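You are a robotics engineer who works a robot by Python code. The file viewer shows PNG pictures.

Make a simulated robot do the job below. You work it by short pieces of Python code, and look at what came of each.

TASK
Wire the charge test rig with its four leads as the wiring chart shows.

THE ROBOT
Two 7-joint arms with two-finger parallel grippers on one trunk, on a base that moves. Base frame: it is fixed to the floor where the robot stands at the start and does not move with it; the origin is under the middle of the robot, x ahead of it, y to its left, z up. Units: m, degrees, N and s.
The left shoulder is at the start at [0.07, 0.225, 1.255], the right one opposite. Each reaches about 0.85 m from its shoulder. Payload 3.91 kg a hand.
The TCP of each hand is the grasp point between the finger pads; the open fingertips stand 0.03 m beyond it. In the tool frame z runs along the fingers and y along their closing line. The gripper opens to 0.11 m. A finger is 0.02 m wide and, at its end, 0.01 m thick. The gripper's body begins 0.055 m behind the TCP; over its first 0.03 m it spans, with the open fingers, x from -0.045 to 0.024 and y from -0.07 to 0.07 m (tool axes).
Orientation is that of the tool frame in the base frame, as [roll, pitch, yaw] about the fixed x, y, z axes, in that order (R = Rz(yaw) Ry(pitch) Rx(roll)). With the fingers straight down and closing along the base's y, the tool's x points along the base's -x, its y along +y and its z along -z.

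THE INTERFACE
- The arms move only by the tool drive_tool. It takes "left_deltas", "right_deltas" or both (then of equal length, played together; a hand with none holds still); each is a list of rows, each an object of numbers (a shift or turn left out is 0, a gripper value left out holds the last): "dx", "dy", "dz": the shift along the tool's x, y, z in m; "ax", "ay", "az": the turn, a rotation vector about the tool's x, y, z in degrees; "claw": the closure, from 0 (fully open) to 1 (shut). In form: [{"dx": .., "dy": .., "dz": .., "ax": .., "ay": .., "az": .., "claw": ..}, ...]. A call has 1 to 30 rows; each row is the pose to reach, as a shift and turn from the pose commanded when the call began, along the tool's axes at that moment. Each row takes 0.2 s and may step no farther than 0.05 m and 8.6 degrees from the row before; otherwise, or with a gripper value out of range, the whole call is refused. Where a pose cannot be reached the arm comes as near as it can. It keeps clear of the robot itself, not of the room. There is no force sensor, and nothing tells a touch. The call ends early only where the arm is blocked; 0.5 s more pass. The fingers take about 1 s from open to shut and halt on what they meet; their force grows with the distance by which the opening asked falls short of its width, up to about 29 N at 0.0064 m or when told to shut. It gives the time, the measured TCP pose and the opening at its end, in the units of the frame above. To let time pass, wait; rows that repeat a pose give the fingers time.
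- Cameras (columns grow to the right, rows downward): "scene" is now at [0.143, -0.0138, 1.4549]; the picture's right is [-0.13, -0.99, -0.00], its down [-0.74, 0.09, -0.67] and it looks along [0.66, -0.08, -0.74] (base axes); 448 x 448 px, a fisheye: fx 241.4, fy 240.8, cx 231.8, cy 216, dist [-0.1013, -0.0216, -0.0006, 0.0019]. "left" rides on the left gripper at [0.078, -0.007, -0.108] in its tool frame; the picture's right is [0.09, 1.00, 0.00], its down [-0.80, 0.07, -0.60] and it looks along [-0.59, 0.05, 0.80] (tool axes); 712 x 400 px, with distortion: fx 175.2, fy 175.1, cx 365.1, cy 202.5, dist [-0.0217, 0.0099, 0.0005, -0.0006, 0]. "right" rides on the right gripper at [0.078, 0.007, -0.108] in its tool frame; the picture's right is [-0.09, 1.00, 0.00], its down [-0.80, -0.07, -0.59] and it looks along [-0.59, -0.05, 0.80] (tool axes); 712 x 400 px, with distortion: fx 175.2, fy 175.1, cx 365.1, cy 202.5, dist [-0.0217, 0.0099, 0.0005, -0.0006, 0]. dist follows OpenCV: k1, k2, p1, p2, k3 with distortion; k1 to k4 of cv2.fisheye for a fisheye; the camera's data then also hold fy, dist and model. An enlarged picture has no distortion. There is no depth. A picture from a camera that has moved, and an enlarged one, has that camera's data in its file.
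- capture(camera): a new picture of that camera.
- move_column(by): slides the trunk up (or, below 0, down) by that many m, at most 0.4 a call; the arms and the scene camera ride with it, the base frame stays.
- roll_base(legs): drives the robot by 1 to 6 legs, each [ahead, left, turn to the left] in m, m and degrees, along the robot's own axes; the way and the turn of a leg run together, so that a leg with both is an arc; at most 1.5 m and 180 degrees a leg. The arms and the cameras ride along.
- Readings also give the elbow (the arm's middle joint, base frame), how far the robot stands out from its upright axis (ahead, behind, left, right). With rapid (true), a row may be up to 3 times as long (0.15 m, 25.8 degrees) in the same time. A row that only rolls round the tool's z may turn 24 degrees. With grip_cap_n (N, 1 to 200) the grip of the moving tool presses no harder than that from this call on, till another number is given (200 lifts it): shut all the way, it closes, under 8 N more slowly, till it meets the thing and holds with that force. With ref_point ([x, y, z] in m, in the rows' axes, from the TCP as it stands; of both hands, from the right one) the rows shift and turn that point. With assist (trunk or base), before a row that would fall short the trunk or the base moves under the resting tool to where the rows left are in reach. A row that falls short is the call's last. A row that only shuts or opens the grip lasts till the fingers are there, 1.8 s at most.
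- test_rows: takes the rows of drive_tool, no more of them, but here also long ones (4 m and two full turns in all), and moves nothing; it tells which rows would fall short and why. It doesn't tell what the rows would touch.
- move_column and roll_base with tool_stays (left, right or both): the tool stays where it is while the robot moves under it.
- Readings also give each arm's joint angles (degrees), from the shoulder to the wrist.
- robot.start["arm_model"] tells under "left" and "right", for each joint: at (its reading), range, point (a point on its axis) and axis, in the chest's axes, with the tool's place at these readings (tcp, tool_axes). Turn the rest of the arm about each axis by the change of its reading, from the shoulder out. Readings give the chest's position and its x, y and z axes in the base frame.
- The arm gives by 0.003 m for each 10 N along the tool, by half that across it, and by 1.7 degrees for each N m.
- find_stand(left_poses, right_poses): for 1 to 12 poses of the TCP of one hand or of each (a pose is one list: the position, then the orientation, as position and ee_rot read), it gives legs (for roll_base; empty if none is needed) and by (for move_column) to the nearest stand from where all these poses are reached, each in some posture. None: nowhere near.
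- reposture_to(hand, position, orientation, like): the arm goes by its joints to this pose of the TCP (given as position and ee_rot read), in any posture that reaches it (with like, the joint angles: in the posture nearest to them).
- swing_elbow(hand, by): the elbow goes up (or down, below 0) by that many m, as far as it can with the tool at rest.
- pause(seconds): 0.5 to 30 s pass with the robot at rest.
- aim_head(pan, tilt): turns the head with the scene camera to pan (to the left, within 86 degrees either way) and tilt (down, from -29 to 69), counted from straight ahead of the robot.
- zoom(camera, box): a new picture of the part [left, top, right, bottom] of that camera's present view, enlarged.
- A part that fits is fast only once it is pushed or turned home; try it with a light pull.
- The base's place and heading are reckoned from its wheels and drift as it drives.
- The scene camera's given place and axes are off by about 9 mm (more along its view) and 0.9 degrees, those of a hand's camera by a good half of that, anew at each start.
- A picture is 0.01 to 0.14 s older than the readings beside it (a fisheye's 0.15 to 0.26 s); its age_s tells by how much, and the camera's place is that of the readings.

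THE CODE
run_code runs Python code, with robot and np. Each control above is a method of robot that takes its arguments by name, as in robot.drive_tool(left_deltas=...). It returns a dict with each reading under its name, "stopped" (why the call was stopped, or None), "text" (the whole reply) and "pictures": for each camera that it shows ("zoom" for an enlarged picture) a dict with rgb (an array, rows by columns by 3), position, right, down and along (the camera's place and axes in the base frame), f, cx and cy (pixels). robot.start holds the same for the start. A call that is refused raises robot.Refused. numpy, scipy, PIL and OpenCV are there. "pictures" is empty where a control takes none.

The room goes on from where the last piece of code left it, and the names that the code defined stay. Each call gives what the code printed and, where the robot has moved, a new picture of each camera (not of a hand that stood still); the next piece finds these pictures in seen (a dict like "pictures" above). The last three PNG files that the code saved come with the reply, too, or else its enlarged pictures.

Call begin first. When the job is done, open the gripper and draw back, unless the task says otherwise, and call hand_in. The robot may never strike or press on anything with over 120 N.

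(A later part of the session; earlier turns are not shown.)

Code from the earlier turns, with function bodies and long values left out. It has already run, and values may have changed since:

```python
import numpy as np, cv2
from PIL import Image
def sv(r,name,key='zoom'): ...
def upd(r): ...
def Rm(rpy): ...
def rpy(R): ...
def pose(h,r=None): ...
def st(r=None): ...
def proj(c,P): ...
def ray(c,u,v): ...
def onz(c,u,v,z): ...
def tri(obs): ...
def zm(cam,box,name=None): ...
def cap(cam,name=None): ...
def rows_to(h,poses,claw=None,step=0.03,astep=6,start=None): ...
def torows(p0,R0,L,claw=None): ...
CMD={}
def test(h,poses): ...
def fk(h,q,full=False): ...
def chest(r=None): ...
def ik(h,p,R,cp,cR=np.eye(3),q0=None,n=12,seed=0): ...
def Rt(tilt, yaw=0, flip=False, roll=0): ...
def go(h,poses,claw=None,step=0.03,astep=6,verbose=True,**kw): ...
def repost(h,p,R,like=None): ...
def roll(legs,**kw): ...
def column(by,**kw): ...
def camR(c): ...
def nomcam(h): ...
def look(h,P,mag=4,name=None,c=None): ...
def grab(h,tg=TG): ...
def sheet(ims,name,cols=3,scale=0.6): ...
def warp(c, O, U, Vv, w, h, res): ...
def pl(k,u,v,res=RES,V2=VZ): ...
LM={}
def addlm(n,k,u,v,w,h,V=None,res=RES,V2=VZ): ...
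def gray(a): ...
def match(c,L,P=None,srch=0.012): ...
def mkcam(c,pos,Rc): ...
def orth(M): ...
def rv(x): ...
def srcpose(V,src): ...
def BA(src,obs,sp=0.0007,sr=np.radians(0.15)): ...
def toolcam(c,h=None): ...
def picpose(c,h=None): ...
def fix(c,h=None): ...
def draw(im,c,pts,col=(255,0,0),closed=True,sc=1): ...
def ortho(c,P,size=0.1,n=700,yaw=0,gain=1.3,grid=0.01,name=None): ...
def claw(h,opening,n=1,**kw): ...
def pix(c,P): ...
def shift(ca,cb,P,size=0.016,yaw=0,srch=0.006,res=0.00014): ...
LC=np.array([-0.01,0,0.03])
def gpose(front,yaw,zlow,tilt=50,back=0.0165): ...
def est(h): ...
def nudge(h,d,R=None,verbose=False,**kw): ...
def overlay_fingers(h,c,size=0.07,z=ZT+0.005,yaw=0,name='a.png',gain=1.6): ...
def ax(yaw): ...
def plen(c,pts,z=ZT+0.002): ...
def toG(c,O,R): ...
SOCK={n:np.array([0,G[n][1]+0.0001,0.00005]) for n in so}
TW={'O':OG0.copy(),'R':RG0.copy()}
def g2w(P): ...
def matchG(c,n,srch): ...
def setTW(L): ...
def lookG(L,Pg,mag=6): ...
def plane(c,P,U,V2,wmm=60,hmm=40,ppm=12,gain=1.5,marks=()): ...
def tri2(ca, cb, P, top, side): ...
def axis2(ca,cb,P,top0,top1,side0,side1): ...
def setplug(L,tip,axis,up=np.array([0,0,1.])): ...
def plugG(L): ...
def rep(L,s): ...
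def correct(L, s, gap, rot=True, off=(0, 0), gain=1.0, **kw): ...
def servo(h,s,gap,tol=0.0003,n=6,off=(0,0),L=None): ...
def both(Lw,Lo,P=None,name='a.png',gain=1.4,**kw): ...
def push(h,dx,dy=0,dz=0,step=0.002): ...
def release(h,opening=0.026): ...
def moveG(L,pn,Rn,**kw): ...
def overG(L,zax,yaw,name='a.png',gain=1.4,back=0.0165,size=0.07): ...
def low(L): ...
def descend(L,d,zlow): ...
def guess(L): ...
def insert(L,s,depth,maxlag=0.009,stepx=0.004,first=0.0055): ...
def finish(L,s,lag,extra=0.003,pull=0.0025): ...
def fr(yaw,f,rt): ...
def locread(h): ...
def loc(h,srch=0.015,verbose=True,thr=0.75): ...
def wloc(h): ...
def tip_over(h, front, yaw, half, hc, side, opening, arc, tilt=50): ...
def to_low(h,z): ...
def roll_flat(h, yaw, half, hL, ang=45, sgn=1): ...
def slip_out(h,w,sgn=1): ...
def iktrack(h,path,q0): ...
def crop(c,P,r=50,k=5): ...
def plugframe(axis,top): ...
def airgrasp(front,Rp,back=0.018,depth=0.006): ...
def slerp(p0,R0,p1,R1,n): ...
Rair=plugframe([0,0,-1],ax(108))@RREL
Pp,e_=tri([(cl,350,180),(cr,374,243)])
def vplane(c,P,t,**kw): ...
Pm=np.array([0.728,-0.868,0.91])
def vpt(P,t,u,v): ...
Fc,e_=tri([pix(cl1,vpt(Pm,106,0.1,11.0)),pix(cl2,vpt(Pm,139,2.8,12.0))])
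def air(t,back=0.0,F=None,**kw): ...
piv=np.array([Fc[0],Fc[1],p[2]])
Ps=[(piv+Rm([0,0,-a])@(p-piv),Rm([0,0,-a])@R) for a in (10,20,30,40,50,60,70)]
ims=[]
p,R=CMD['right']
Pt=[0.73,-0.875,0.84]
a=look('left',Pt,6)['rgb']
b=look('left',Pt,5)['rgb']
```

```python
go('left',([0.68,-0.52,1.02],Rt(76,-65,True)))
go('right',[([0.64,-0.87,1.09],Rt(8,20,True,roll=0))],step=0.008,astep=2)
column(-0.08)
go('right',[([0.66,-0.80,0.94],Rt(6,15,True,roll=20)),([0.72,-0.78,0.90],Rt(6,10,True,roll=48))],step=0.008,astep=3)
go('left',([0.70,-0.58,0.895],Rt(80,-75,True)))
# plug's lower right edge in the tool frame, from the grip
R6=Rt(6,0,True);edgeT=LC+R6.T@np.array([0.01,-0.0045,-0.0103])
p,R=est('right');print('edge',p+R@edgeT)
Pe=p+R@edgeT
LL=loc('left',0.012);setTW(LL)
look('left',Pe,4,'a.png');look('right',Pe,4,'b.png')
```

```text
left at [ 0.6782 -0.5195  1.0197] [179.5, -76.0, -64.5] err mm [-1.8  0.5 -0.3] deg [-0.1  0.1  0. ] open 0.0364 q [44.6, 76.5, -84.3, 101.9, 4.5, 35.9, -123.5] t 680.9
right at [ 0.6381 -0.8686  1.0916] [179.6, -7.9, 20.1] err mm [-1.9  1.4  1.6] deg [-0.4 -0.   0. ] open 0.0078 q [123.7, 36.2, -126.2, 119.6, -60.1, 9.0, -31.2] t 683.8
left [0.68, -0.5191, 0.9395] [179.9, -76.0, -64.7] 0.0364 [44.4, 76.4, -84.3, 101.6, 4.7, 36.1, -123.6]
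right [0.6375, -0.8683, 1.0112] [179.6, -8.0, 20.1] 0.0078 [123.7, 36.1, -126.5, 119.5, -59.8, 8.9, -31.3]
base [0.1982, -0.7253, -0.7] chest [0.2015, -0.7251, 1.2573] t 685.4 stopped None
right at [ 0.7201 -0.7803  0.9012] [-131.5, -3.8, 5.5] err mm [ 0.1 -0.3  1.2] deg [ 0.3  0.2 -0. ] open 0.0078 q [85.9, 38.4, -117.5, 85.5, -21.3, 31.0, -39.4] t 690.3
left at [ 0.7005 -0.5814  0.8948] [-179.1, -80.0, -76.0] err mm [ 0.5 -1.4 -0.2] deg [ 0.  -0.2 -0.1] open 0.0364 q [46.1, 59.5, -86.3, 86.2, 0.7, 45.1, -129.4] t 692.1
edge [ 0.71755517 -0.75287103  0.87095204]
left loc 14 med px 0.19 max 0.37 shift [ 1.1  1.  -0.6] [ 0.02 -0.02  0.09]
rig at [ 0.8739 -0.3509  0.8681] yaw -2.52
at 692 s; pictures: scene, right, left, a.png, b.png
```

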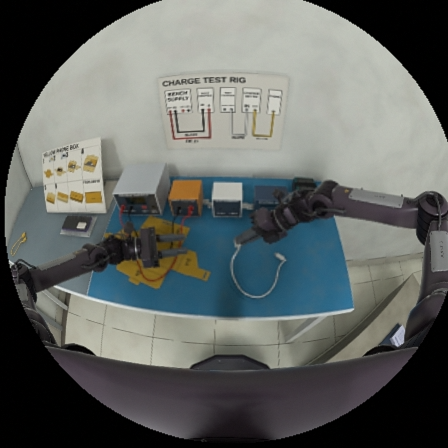

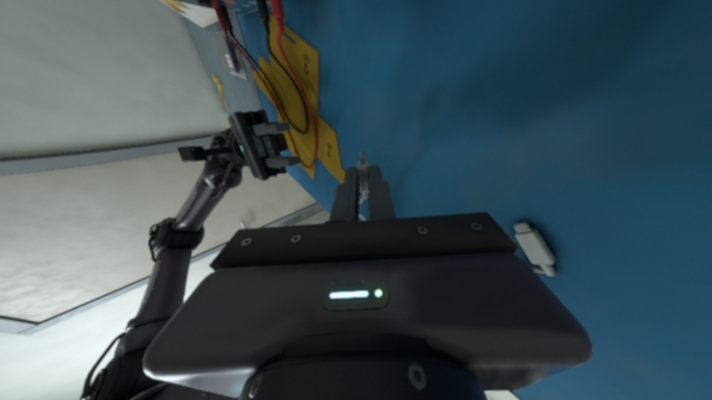

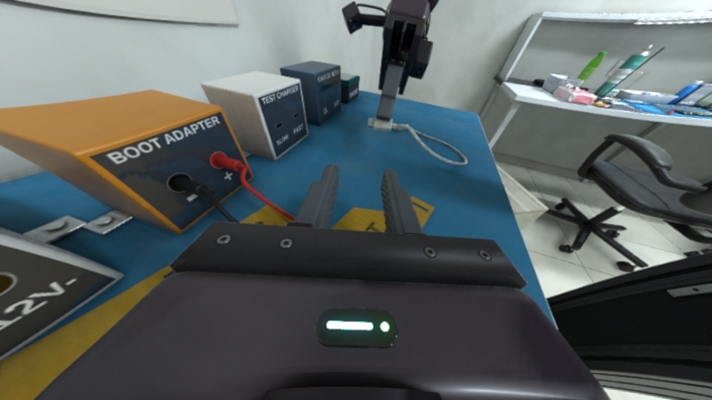

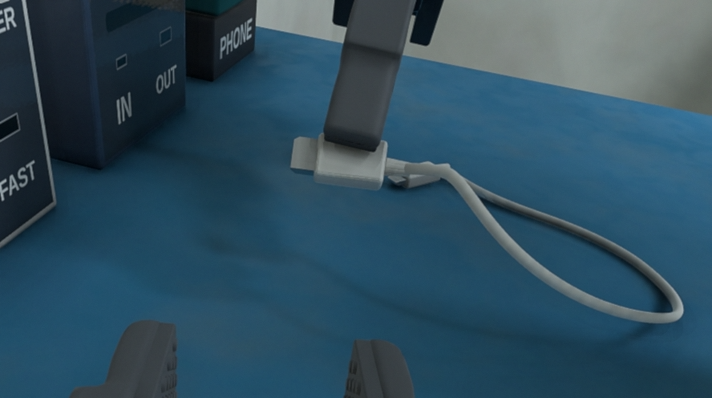

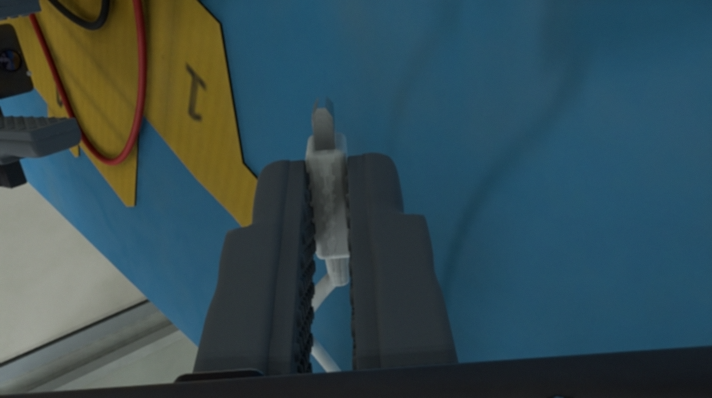

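```python
ZT2=TW['O'][2]-0.045;print(ZT2)
def edge(h): p,R=est(h);return p+R@edgeT
nudge('right',[0,0.018,-(edge('right')[2]-ZT2-0.008)],step=0.006);upd(robot.pause(seconds=0.5));print(edge('right')-[0,0,ZT2])
nudge('right',[0,0,-(edge('right')[2]-ZT2-0.001)],step=0.002);upd(robot.pause(seconds=0.5));print(edge('right')-[0,0,ZT2])
Pe=edge('right');a=look('left',Pe,6)['rgb'];b=look('right',Pe,6)['rgb']
nudge('right',[0,0,-0.0018],step=0.002);upd(robot.pause(seconds=0.5));print(edge('right')-[0,0,ZT2])
c=look('left',Pe,6)['rgb'];d=look('right',Pe,6)['rgb']
sheet([cv2.convertScaleAbs(x,alpha=1.6) for x in (a,b,c,d)],'a.png',2,1)
```

```text
0.8231458410327352
[ 0.71901177 -0.73340559  0.0060562 ]
[ 0.71905494 -0.73415227  0.00219729]
[ 7.18800141e-01 -7.33319922e-01  2.09896217e-04]
at 698 s; pictures: scene, right, a.png
```

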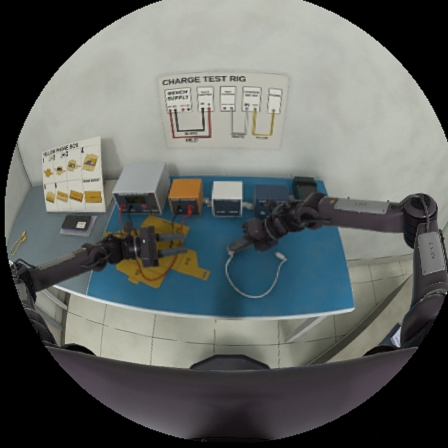

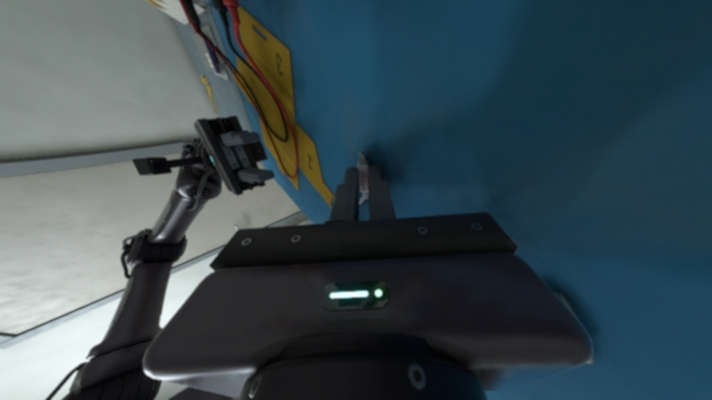

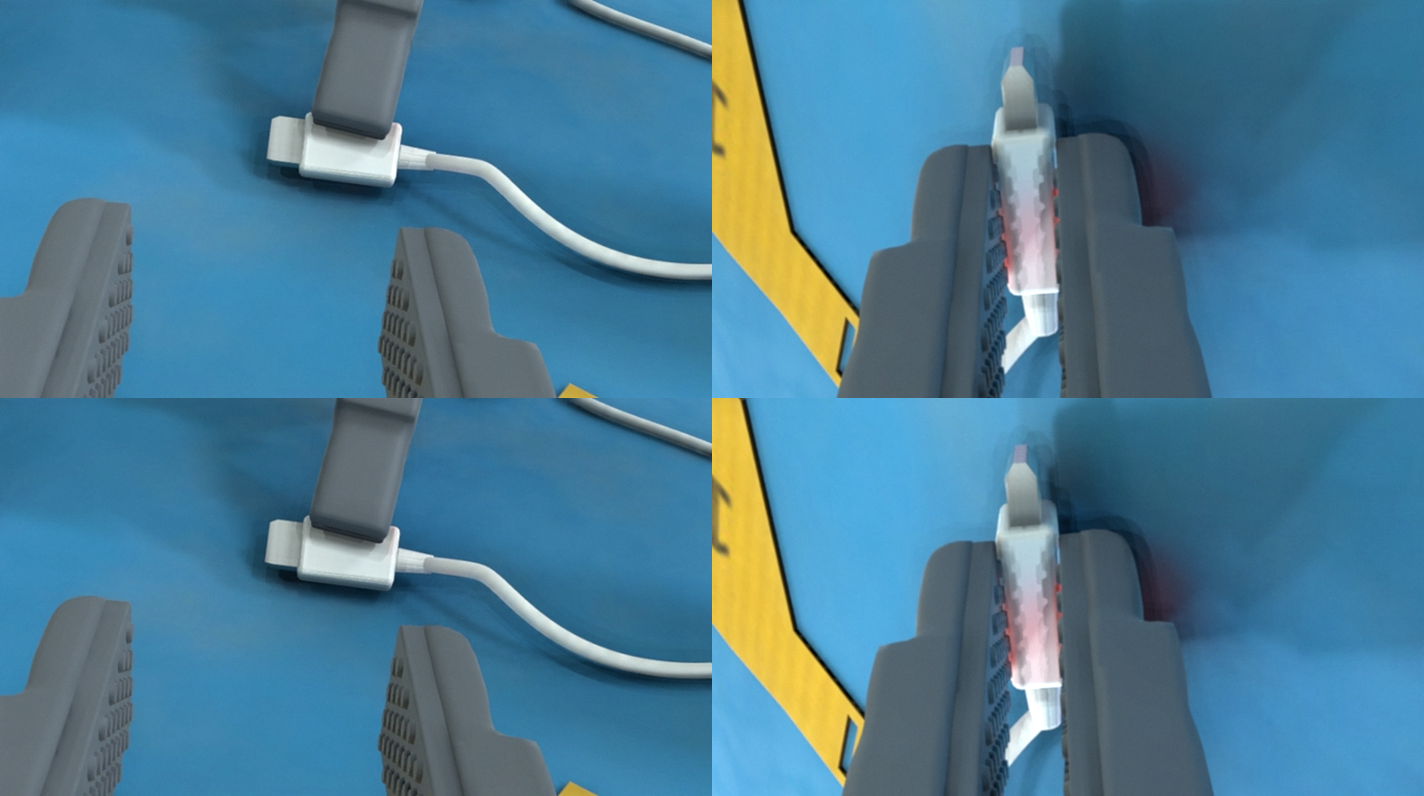

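```python
nudge('right',[0,0,-0.001],step=0.002);upd(robot.pause(seconds=0.5));print(edge('right')-[0,0,ZT2])
a=look('left',Pe,6)['rgb']
claw('right',0.0122);upd(robot.pause(seconds=0.5))
b=look('left',Pe,6)['rgb'];c=look('right',Pe,6)['rgb']
p,R=CMD['right'];go('right',[(p-R[:,2]*0.008,R),(p-R[:,2]*0.025,R)],step=0.002,verbose=False)
d=look('left',Pe,6)['rgb']
sheet([cv2.convertScaleAbs(x,alpha=1.6) for x in (a,b,c,d)],'a.png',2,1)
```

```text
[ 7.18646479e-01 -7.33744507e-01  3.71676119e-04]
right opening 0.0109 None
at 703 s; pictures: scene, right, a.png
```

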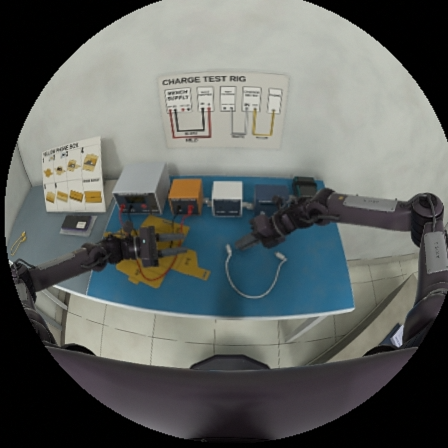

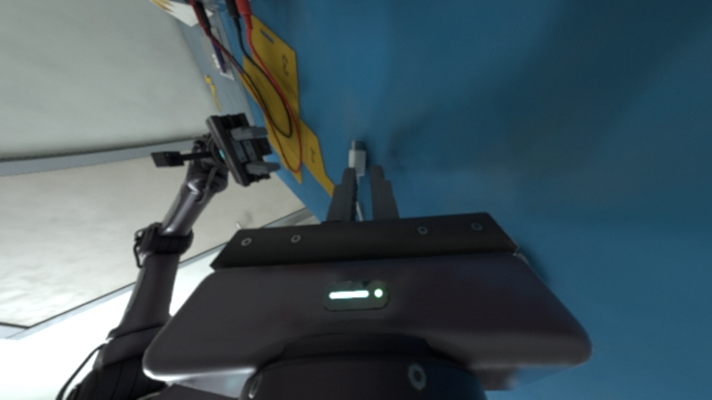

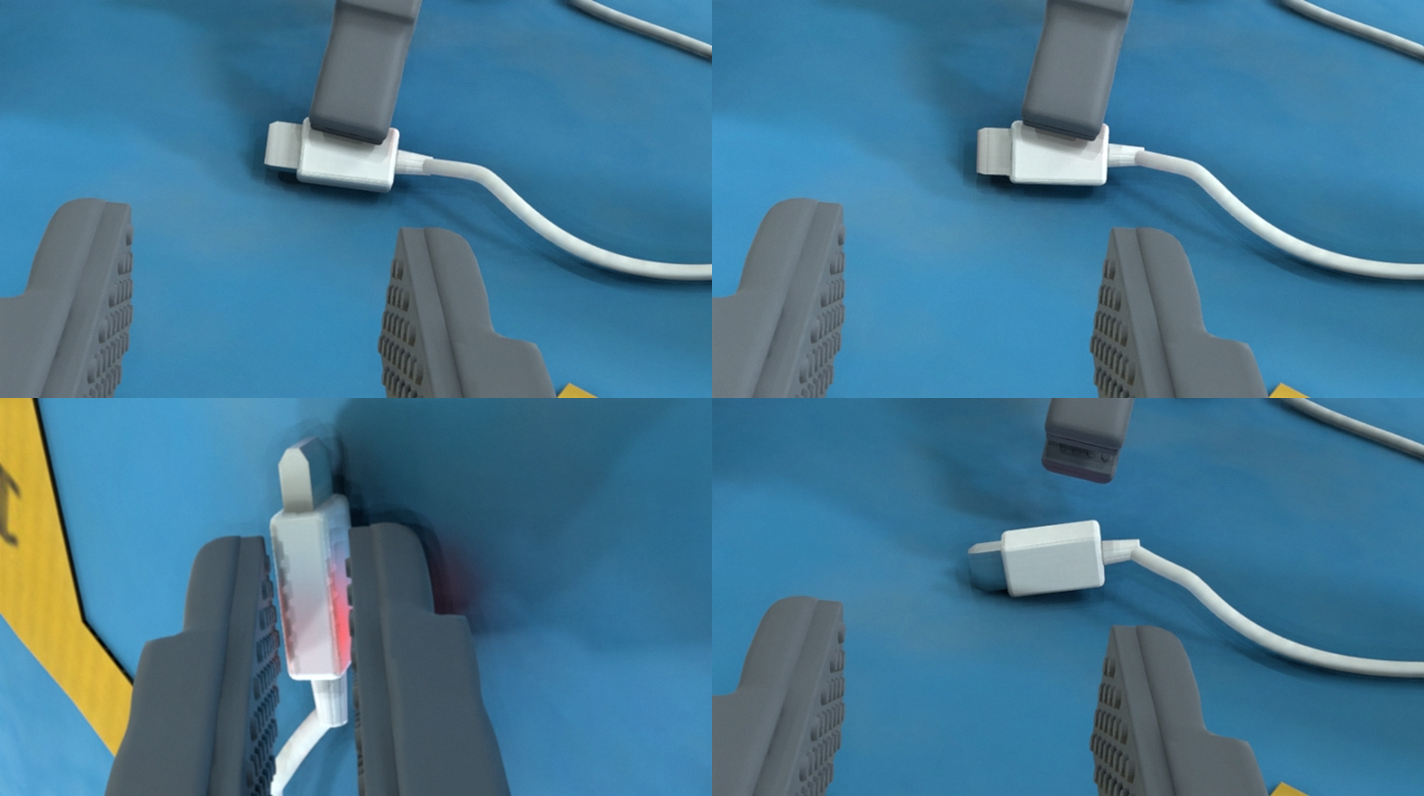

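```python
p,R=CMD['right']
go('right',[(p+[0,0,0.04],R),([0.70,-0.86,0.93],Rt(30,35,True,roll=20)),([0.67,-0.93,0.89],Rt(50,55,True))],step=0.015,astep=4)
claw('right',0.036)
LR=loc('right',0.012);setTW(LR)
PkG=TW['R'].T@(np.array([0.695,-0.89,0.828])-TW['O']);PkG[2]=-0.0413
im,f1=ortho(lookG(LR,PkG,3),PkG,0.10,yaw=55,name='a.png')
```

```text
right at [ 0.6707 -0.929   0.8891] [-179.3, -50.1, 54.4] err mm [ 0.7  1.  -0.9] deg [ 0.3  0.3 -0.1] open 0.0119 q [86.2, 72.1, -125.8, 110.7, -6.8, 6.7, -114.3] t 708.5
right opening 0.036 None
right loc 8 med px 0.07 max 0.15 shift [ 0.2 -1.6 -0.1] [-0.07 -0.    0.07]
rig at [ 0.8735 -0.349   0.8681] yaw -2.44
at 709 s; pictures: scene, right, a.png
```

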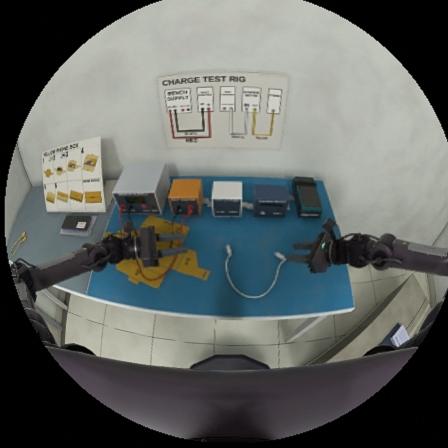

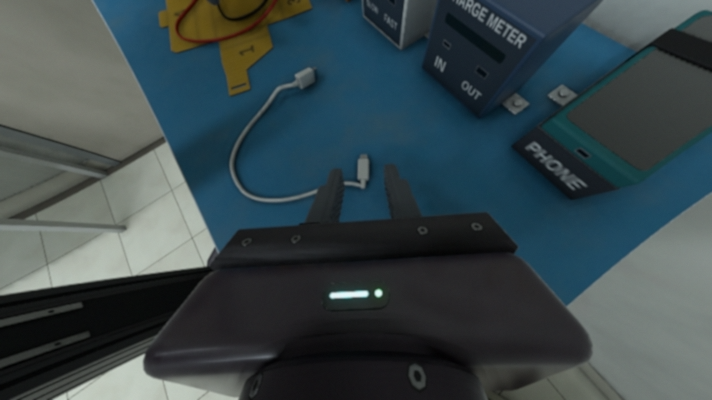

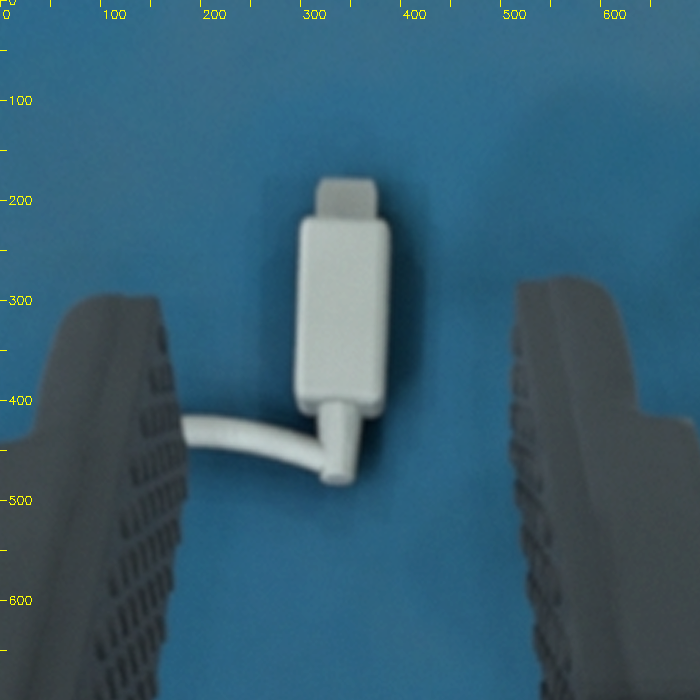

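```python
claw('right',0.028)
pg,Rg=gpose(f1(346,225),53.5,-0.0442,back=0.0172)
LR=moveG(LR,pg+[0,0,0.012],Rg,step=0.01)
f=overG(LR,-0.0413,53.5)
```

```text
right opening 0.0281 None
low corner [-156.5 -547.4  -32. ] n 8 rpy [-179.8  -50.    53.3]
at 712 s; pictures: scene, right, a.png
```

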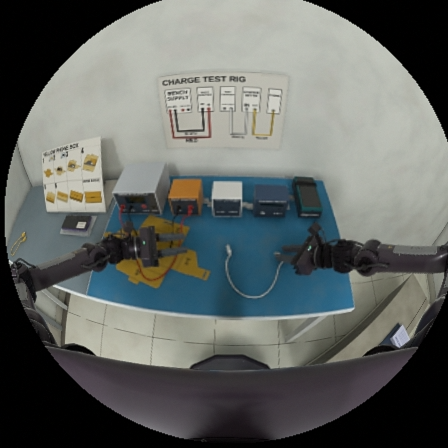

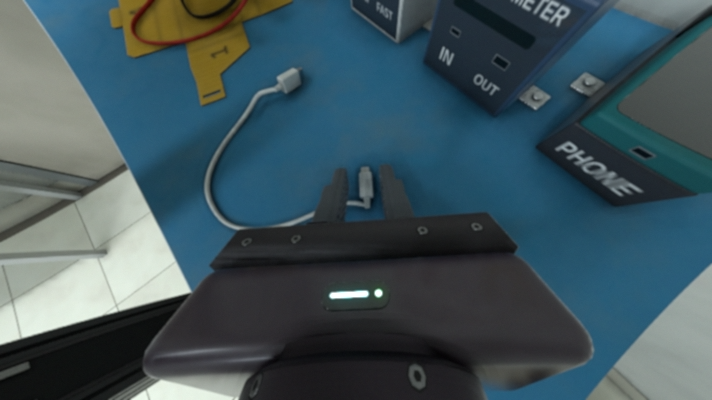

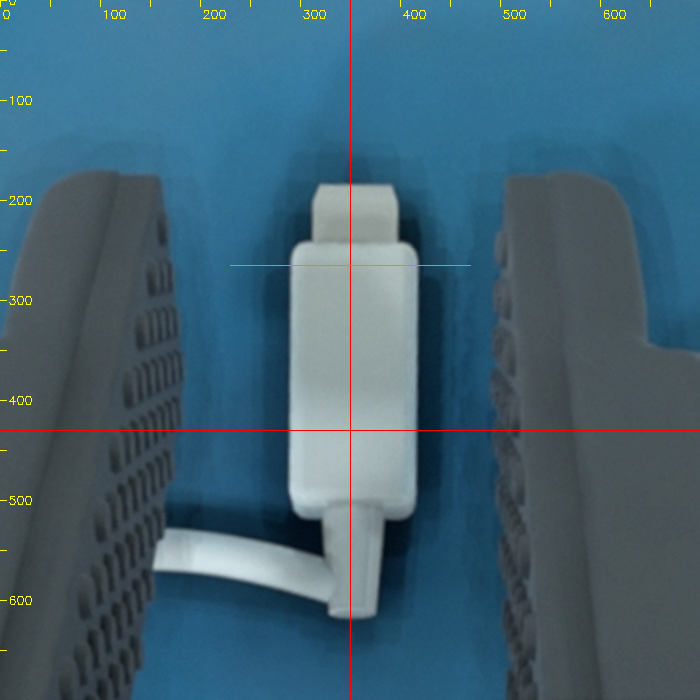

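```python
LR=descend(LR,fr(53.5,0.0005,0.001),-0.0442)
claw('right',0,grip_cap_n=200)
nudge('right',[0,0,0.03],step=0.008)
go('right',[(g2w(SOCK['IN']+[-0.085,0,0.03]),TW['R']@Rt(50,0,True))],step=0.01,astep=4)
claw('left',0.02)
go('left',(g2w([-0.11,-0.325,0.06]),TW['R']@Rt(78,-62,True)))
LL=loc('left',0.008);LR=loc('right',0.008)
tipT=LC+Rt(50,0,True).T@np.array([0.0172+0.007,0,0.003])
zr,zl,Pc=both(LR,LL,guess(LR),wmm=44,hmm=30,ppm=16,gain=1.2)
```

```text
[0.0004 0.0009 0.0017]
[-0.0007 -0.      0.    ]
right opening 0.0113 None
right at [ 0.7686 -0.8408  0.898 ] [-179.9, -49.8, -2.7] err mm [ 1.2  0.  -0.1] deg [ 0.1  0.2 -0.2] open 0.0113 q [68.0, 40.3, -97.5, 103.5, -27.7, -60.2, -58.7] t 720.6
left opening 0.0216 None
left at [ 0.7508 -0.6688  0.929 ] [179.6, -77.8, -64.2] err mm [1.1 0.2 0.9] deg [ 0.1  0.2 -0.1] open 0.0224 q [49.0, 51.5, -82.9, 92.4, 0.6, 21.3, -123.5] t 724.2
left loc 15 med px 0.09 max 0.2 shift [-1.2  0.9  0.6] [-0.02 -0.08 -0.05]
right loc 17 med px 0.1 max 0.24 shift [-0.1 -1.2 -0.9] [ 0.04 -0.04 -0.1 ]
at 724 s; pictures: scene, right, left, a.png
```

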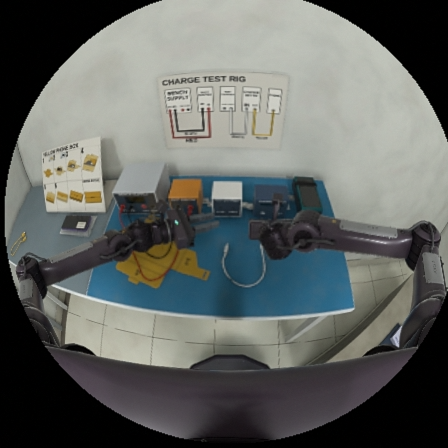

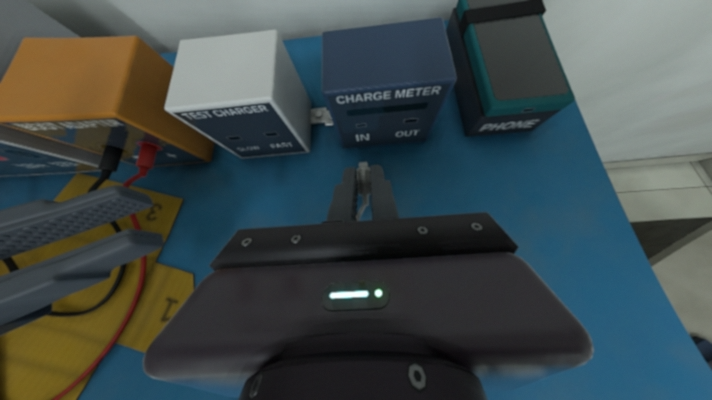

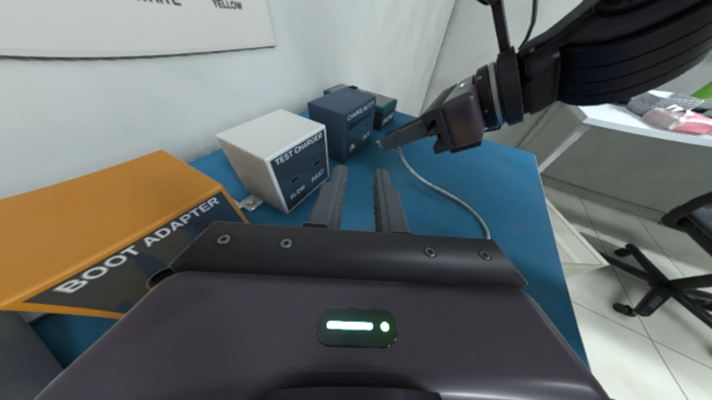

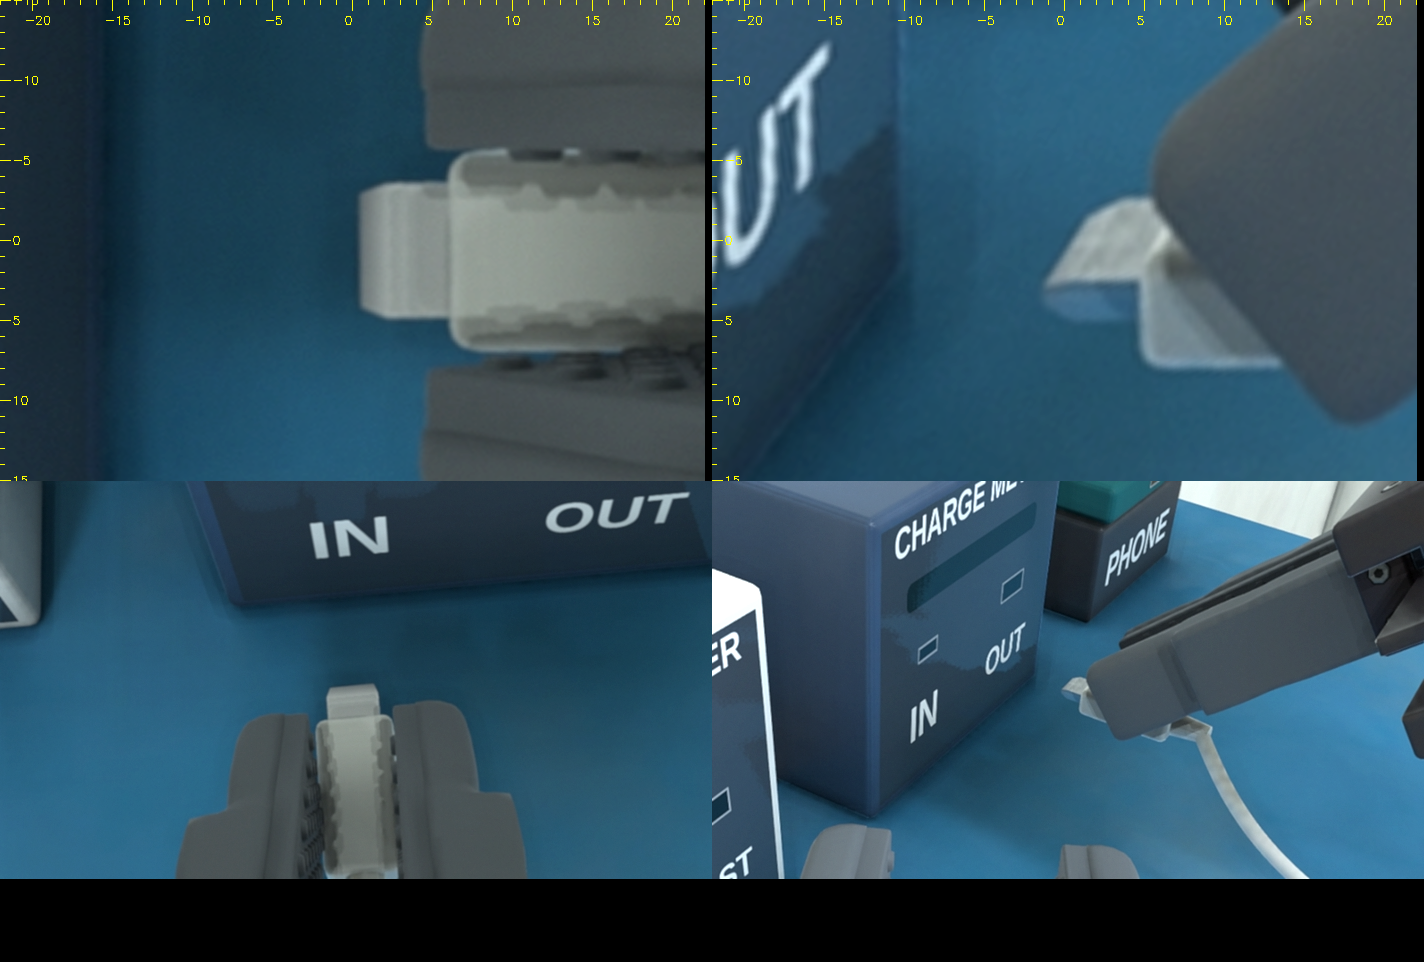

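```python
print(tri2(zr,zl,Pc,(0.5,4.2),(-1.2,3.5)),Pc)
ctr,e_=tri2(zr,zl,Pc,(0.5,0.57),(0.25,1.15));print(ctr,e_)
d=axis2(zr,zl,Pc,(3,0.6),(20,0.6),(6,7.9),(13,7.9))
setplug(LR,ctr,d)
DIM={'C':dict(sw=8.3,st=2.5,sl=6.7,bw=12.4,bt=7.0,bl=26,ch=1.8),'A':dict(sw=12,st=4.5,sl=9,bw=16,bt=8.5,bl=26,ch=2.2)}
def wire(kind):
    D=DIM[kind];E=[]
    def box(x0,x1,w,t):
        c=[(w/2,t/2),(-w/2,t/2),(-w/2,-t/2),(w/2,-t/2)]
        E.append([(x0,*k) for k in c+c[:1]]);E.append([(x1,*k) for k in c+c[:1]])
        for k in c: E.append([(x0,*k),(x1,*k)])
    box(-D['ch'],-D['sl'],D['sw'],D['st']);box(-D['sl'],-D['sl']-D['bl'],D['bw'],D['bt']);E.append([(0,-D['sw']/2+0.5,0),(0,D['sw']/2-0.5,0)])
    return [np.array(e)/1000 for e in E]
def showfit(Lw,Lo,kind,name='b.png',k=4,r=(85,55),gain=1.4):
    t,Rp=plugG(Lw);ims=[]
    for L in (Lw,Lo):
        c=lookG(L,t);u,v=proj(c,t-Rp[:,0]*0.002)[0];u0,v0=int(u-r[0]),int(v-r[1])
        im=cv2.convertScaleAbs(cv2.resize(np.ascontiguousarray(c['rgb'][max(v0,0):v0+2*r[1],max(u0,0):u0+2*r[0]]),None,fx=k,fy=k,interpolation=cv2.INTER_CUBIC),alpha=gain)
        im2=im.copy();c2=dict(c);c2['cx']-=max(u0,0);c2['cy']-=max(v0,0)
        for e in wire(kind): draw(im2,c2,t+e@Rp.T,(255,60,0),False,k)
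        ims+= [im,im2]
    sheet(ims,name,2,1)
showfit(LR,LL,'C')
```

```text
(array([-0.04543754, -0.4920278 ,  0.00497225]), [0.0002, 0.0002]) [-0.04510409 -0.49625942  0.00580919]
[-0.04543075 -0.49567422  0.00507854] [0.0002, 0.0002]
tip [-0.0454 -0.4957  0.0051] plug rpy [-0.  0.  0.] in tool [ 0.0071 -0.0006  0.0468]
at 724 s; pictures: b.png
```

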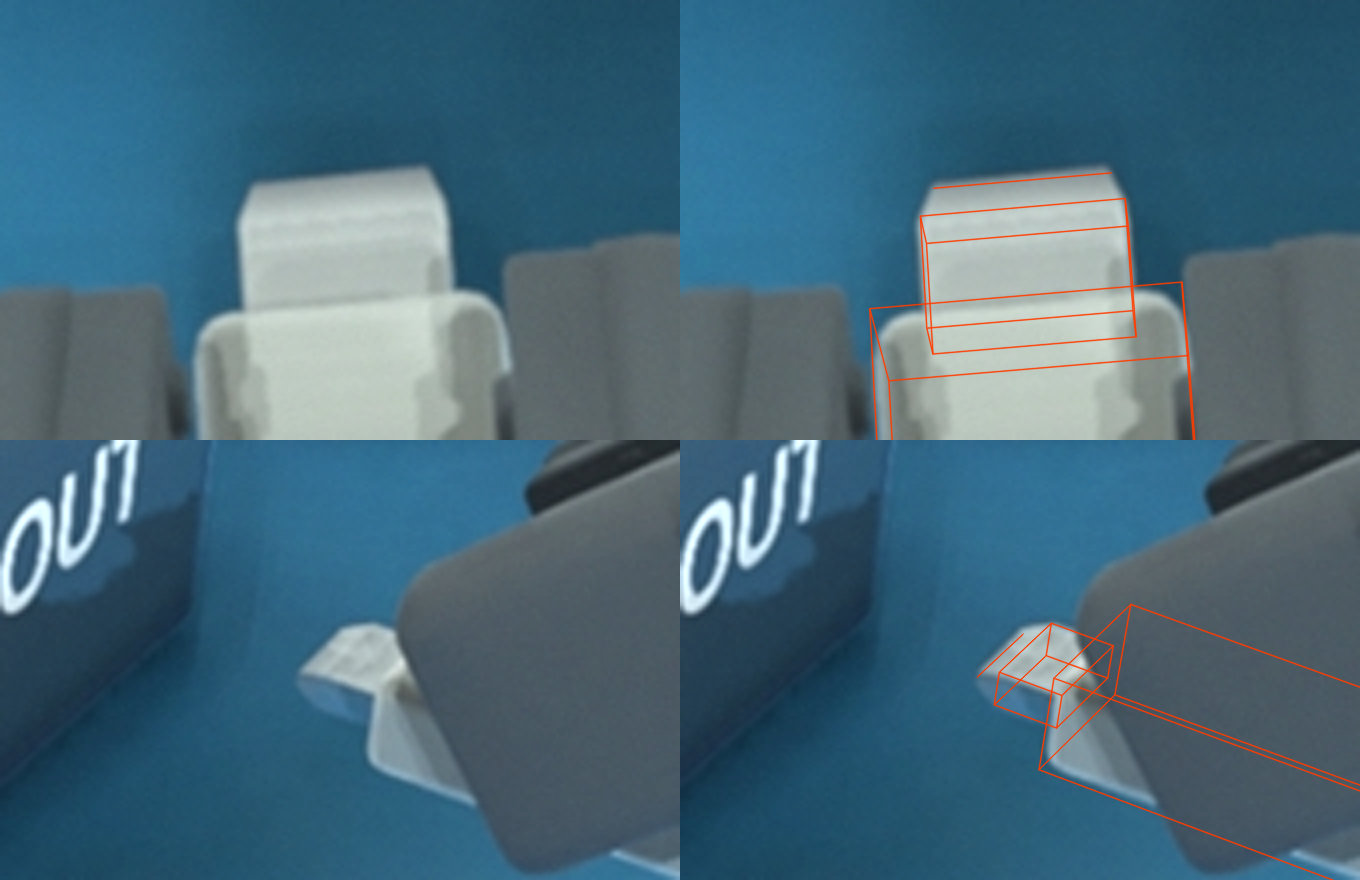

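```python
def fine(h,s,gap,tol=0.0003,n=8,L=None):
    L=L or loc(h,0.008,False)
    for i in range(n):
        e=rep(L,s)+[gap,0,0]
        if np.abs(e[1:]).max()<tol and abs(e[0])<0.0009: break
        d=-e*0.7
        d[np.abs(e)<0.00015]=0
        if abs(e[0])<0.0007: d[0]=0
        nudge(h,TW['R']@d,step=0.004);upd(robot.pause(seconds=0.5));L=loc(h,0.008,False)
    else: rep(L,s)
    return L
LR=servo('right','IN',0.010,n=1,L=LR)
LR=servo('right','IN',0.003,n=1,L=LR)
LR=fine('right','IN',0.002,L=LR)
LL=loc('left',0.006);zr,zl,Pc=both(LR,LL,SOCK['IN'],wmm=44,hmm=30,ppm=16,gain=1.6)
```

```text
tip-socket mm [-45.43   0.29   5.03] rpy [0. 0. 0.]
   tip-socket mm [-9.78  0.35 -1.  ] rpy [-0.03 -0.01 -0.03]
   tip-socket mm [-9.78  0.35 -1.  ] rpy [-0.03 -0.01 -0.03]
   tip-socket mm [-2.94  0.37 -0.01] rpy [-0.03 -0.02 -0.03]
   tip-socket mm [-2.94  0.37 -0.01] rpy [-0.03 -0.02 -0.03]
   tip-socket mm [-2.95  0.38  0.01] rpy [-0.03 -0.02 -0.03]
   tip-socket mm [-2.95  0.36 -0.  ] rpy [-0.03 -0.02 -0.03]
   tip-socket mm [-1.72  0.06  0.23] rpy [-0.03 -0.04 -0.03]
left loc 9 med px 0.06 max 0.44 shift [-1.7  0.6 -0. ] [ 0.05 -0.05 -0.03]
at 731 s; pictures: scene, right, a.png
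```

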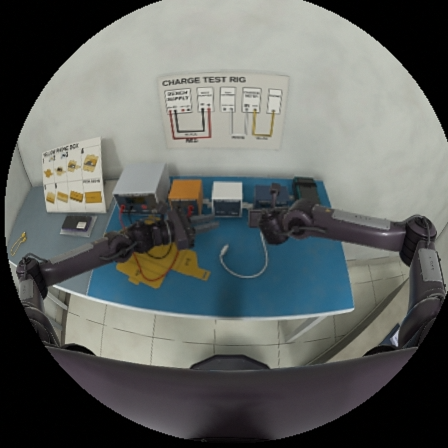

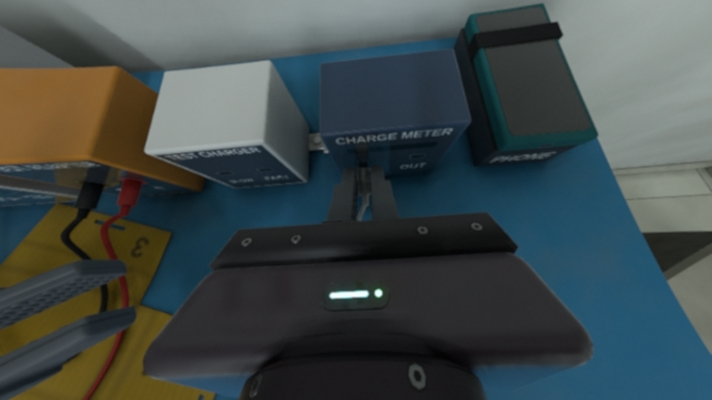

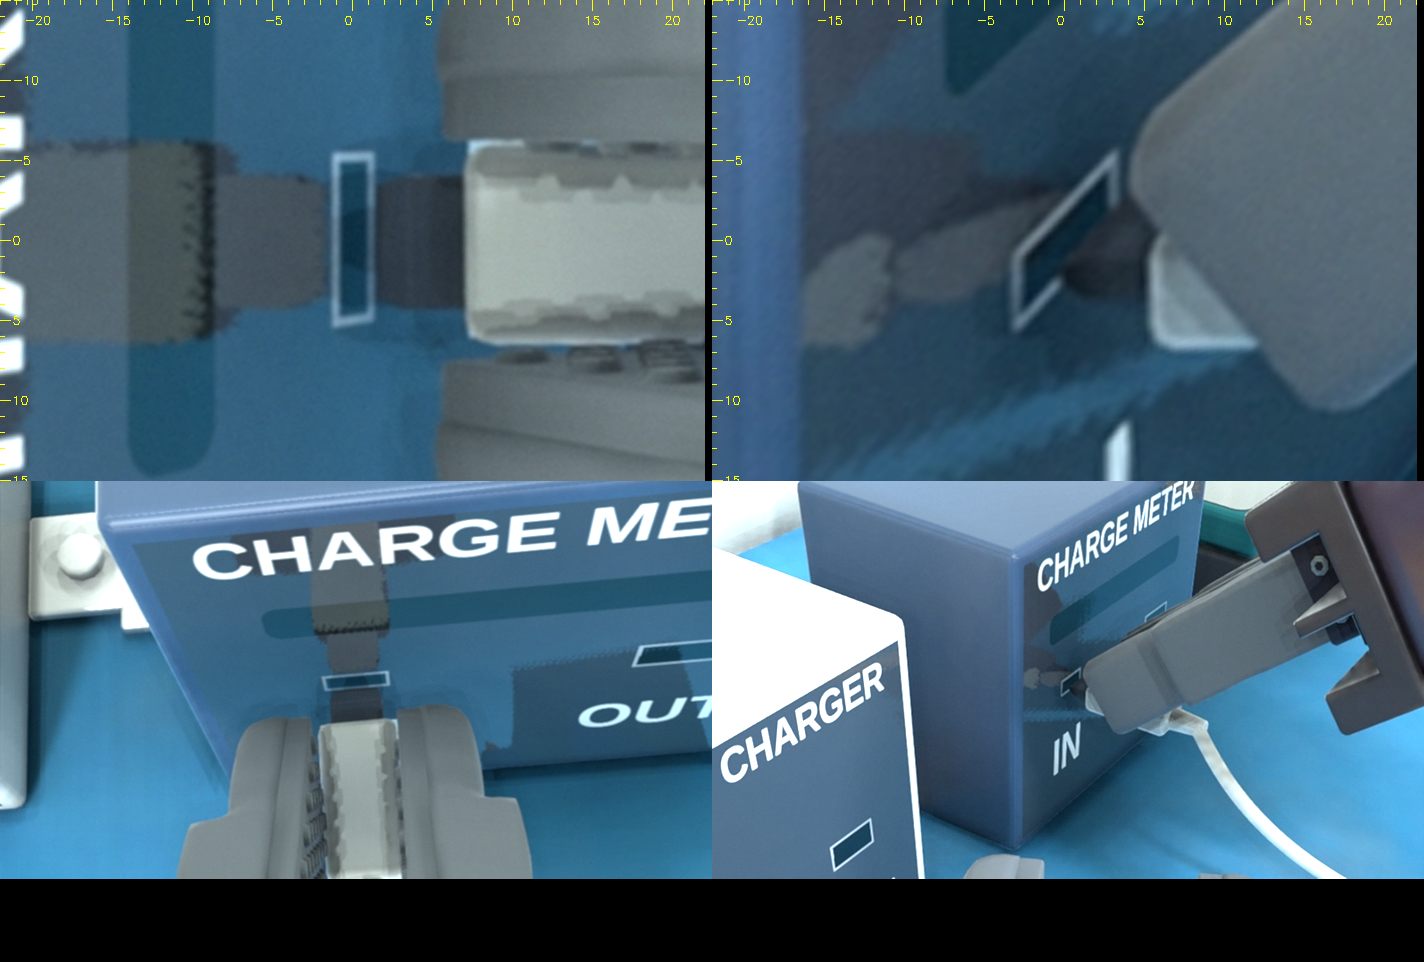

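```python
LR,lag=insert(LR,'IN',0.0062,maxlag=0.008,stepx=0.0025,first=0.0035)
LL=loc('left',0.006);zr,zl,Pc=both(LR,LL,SOCK['IN'],wmm=44,hmm=30,ppm=16,gain=1.6)
```

```text
tip-socket mm [-1.72  0.06  0.23] rpy [-0.03 -0.04 -0.03]
   tip-socket mm [ 0.63 -0.22  0.06] rpy [-0.06  0.13 -0.04]
      lag mm 1.2 n 14
   tip-socket mm [ 1.35 -0.12  0.05] rpy [-0.06  0.28  0.09]
      lag mm 2.9 n 14
   tip-socket mm [2.73 0.01 0.03] rpy [-0.1   0.43  0.11]
      lag mm 4.1 n 14
   tip-socket mm [3.65 0.11 0.02] rpy [-0.15  0.52  0.11]
      lag mm 5.6 n 14
   tip-socket mm [ 6.83  0.13 -0.02] rpy [-0.15  0.45  0.06]
      lag mm 4.9 n 14
left loc 9 med px 0.06 max 0.41 shift [-1.   0.6  1.7] [-0.   -0.12 -0.19]
at 737 s; pictures: scene, right, a.png
```

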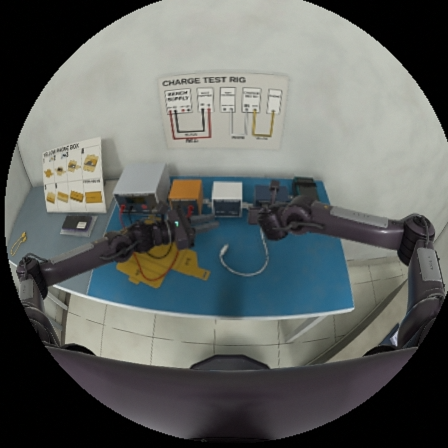

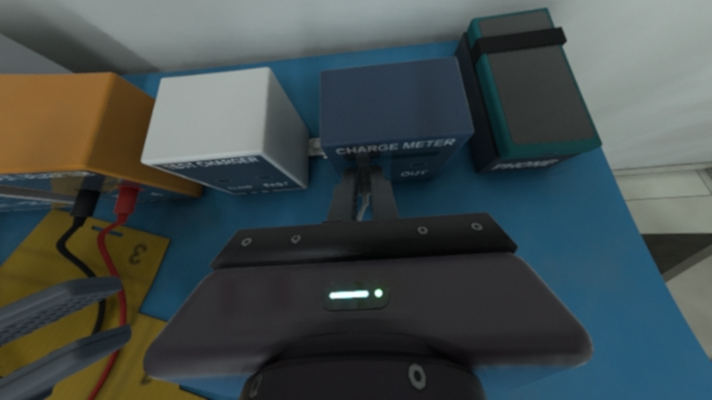

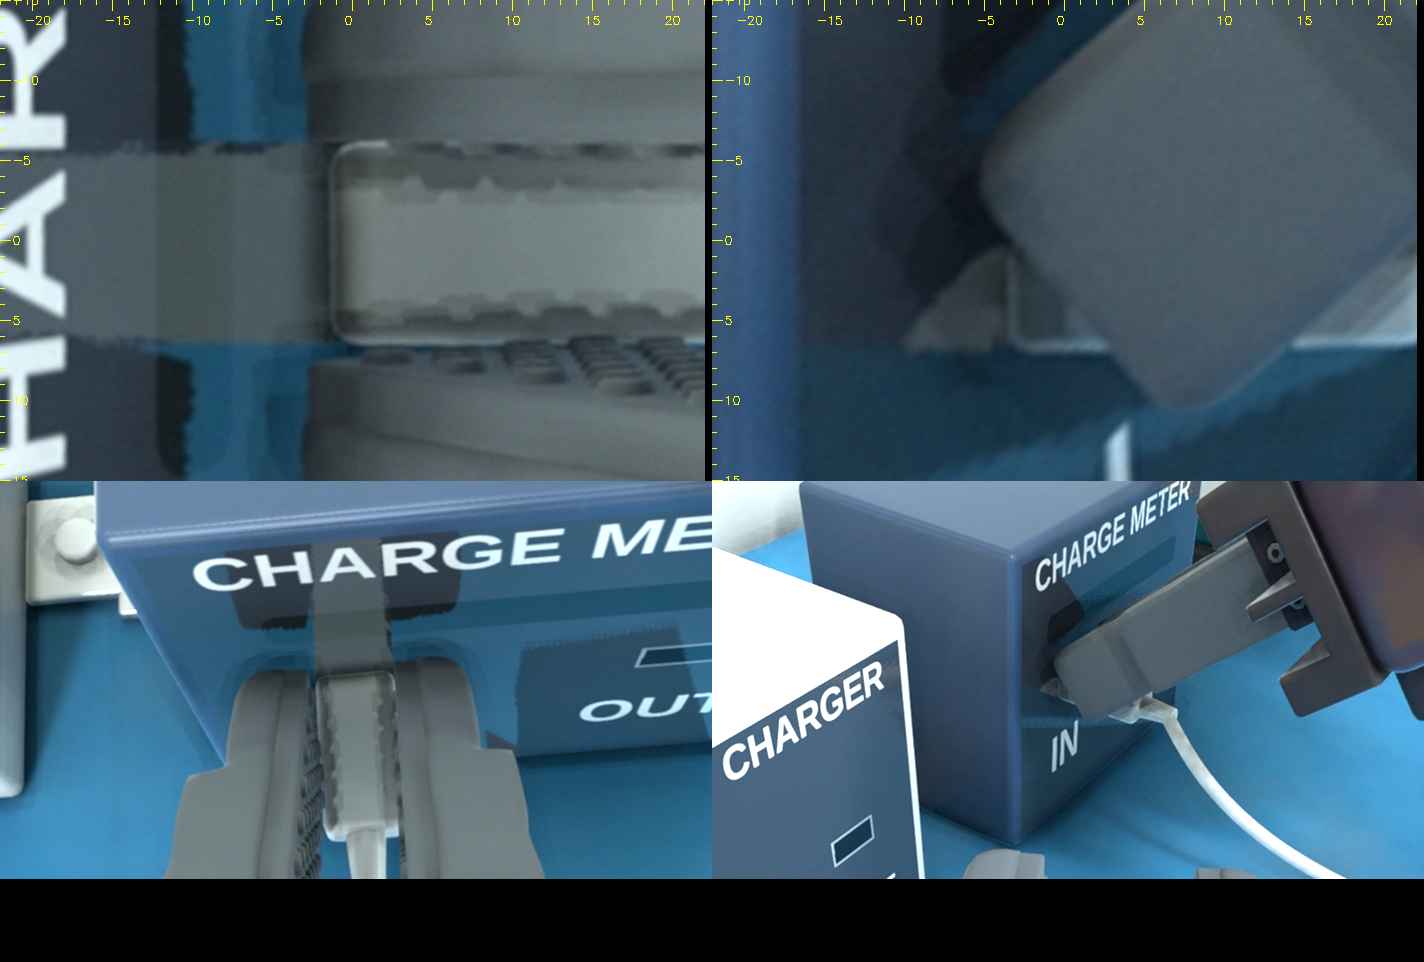

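```python
LR,dx=finish(LR,'IN',lag,extra=0.002,pull=0.002)
if abs(dx)<0.0003:
    release('right',0.024)
    LL=loc('left',0.006);z=lookG(LL,SOCK['IN']+[-0.015,0,0]);Image.fromarray(cv2.convertScaleAbs(z['rgb'],alpha=1.4)).save('b.png')
    LM['IN']['k']='off';LM['tIN']['k']='off'
    go('left',([0.68,-0.56,0.93],Rt(72,-65,True)))
    go('right',([0.68,-0.80,0.93],Rt(50,10,True)))
    Pe=[0.72,-0.72,0.83]
    sheet([look('left',Pe,4)['rgb'],look('right',Pe,3)['rgb']],'a.png',2,1)
```

```text
tip-socket mm [ 6.83  0.13 -0.02] rpy [-0.15  0.45  0.06]
   tip-socket mm [ 6.87  0.15 -0.03] rpy [-0.18  0.55  0.08]
  pressed: moved 0.03 lag 6.9
   tip-socket mm [6.87 0.14 0.03] rpy [0.1  0.   0.06]
  pulled: moved 0.01
   tip-socket mm [6.86 0.16 0.01] rpy [-0.03 -0.01 -0.06]
right opening 0.0242 None
left loc 12 med px 0.06 max 0.66 shift [-0.3  0.3  1.1] [-0.   -0.23  0.06]
left at [ 0.6813 -0.5589  0.9307] [-179.4, -72.3, -65.5] err mm [1.3 1.1 0.7] deg [-0.2 -0.3  0.1] open 0.0198 q [45.9, 72.8, -84.0, 104.6, -0.6, 27.4, -125.6] t 745.4
right at [ 0.681  -0.7991  0.931 ] [-179.7, -49.8, 9.9] err mm [1.  0.9 1. ] deg [0.2 0.2 0.1] open 0.0242 q [71.5, 45.2, -102.9, 121.4, -25.1, -62.9, -63.0] t 747.2
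at 747 s; pictures: scene, right, left, b.png, a.png
```

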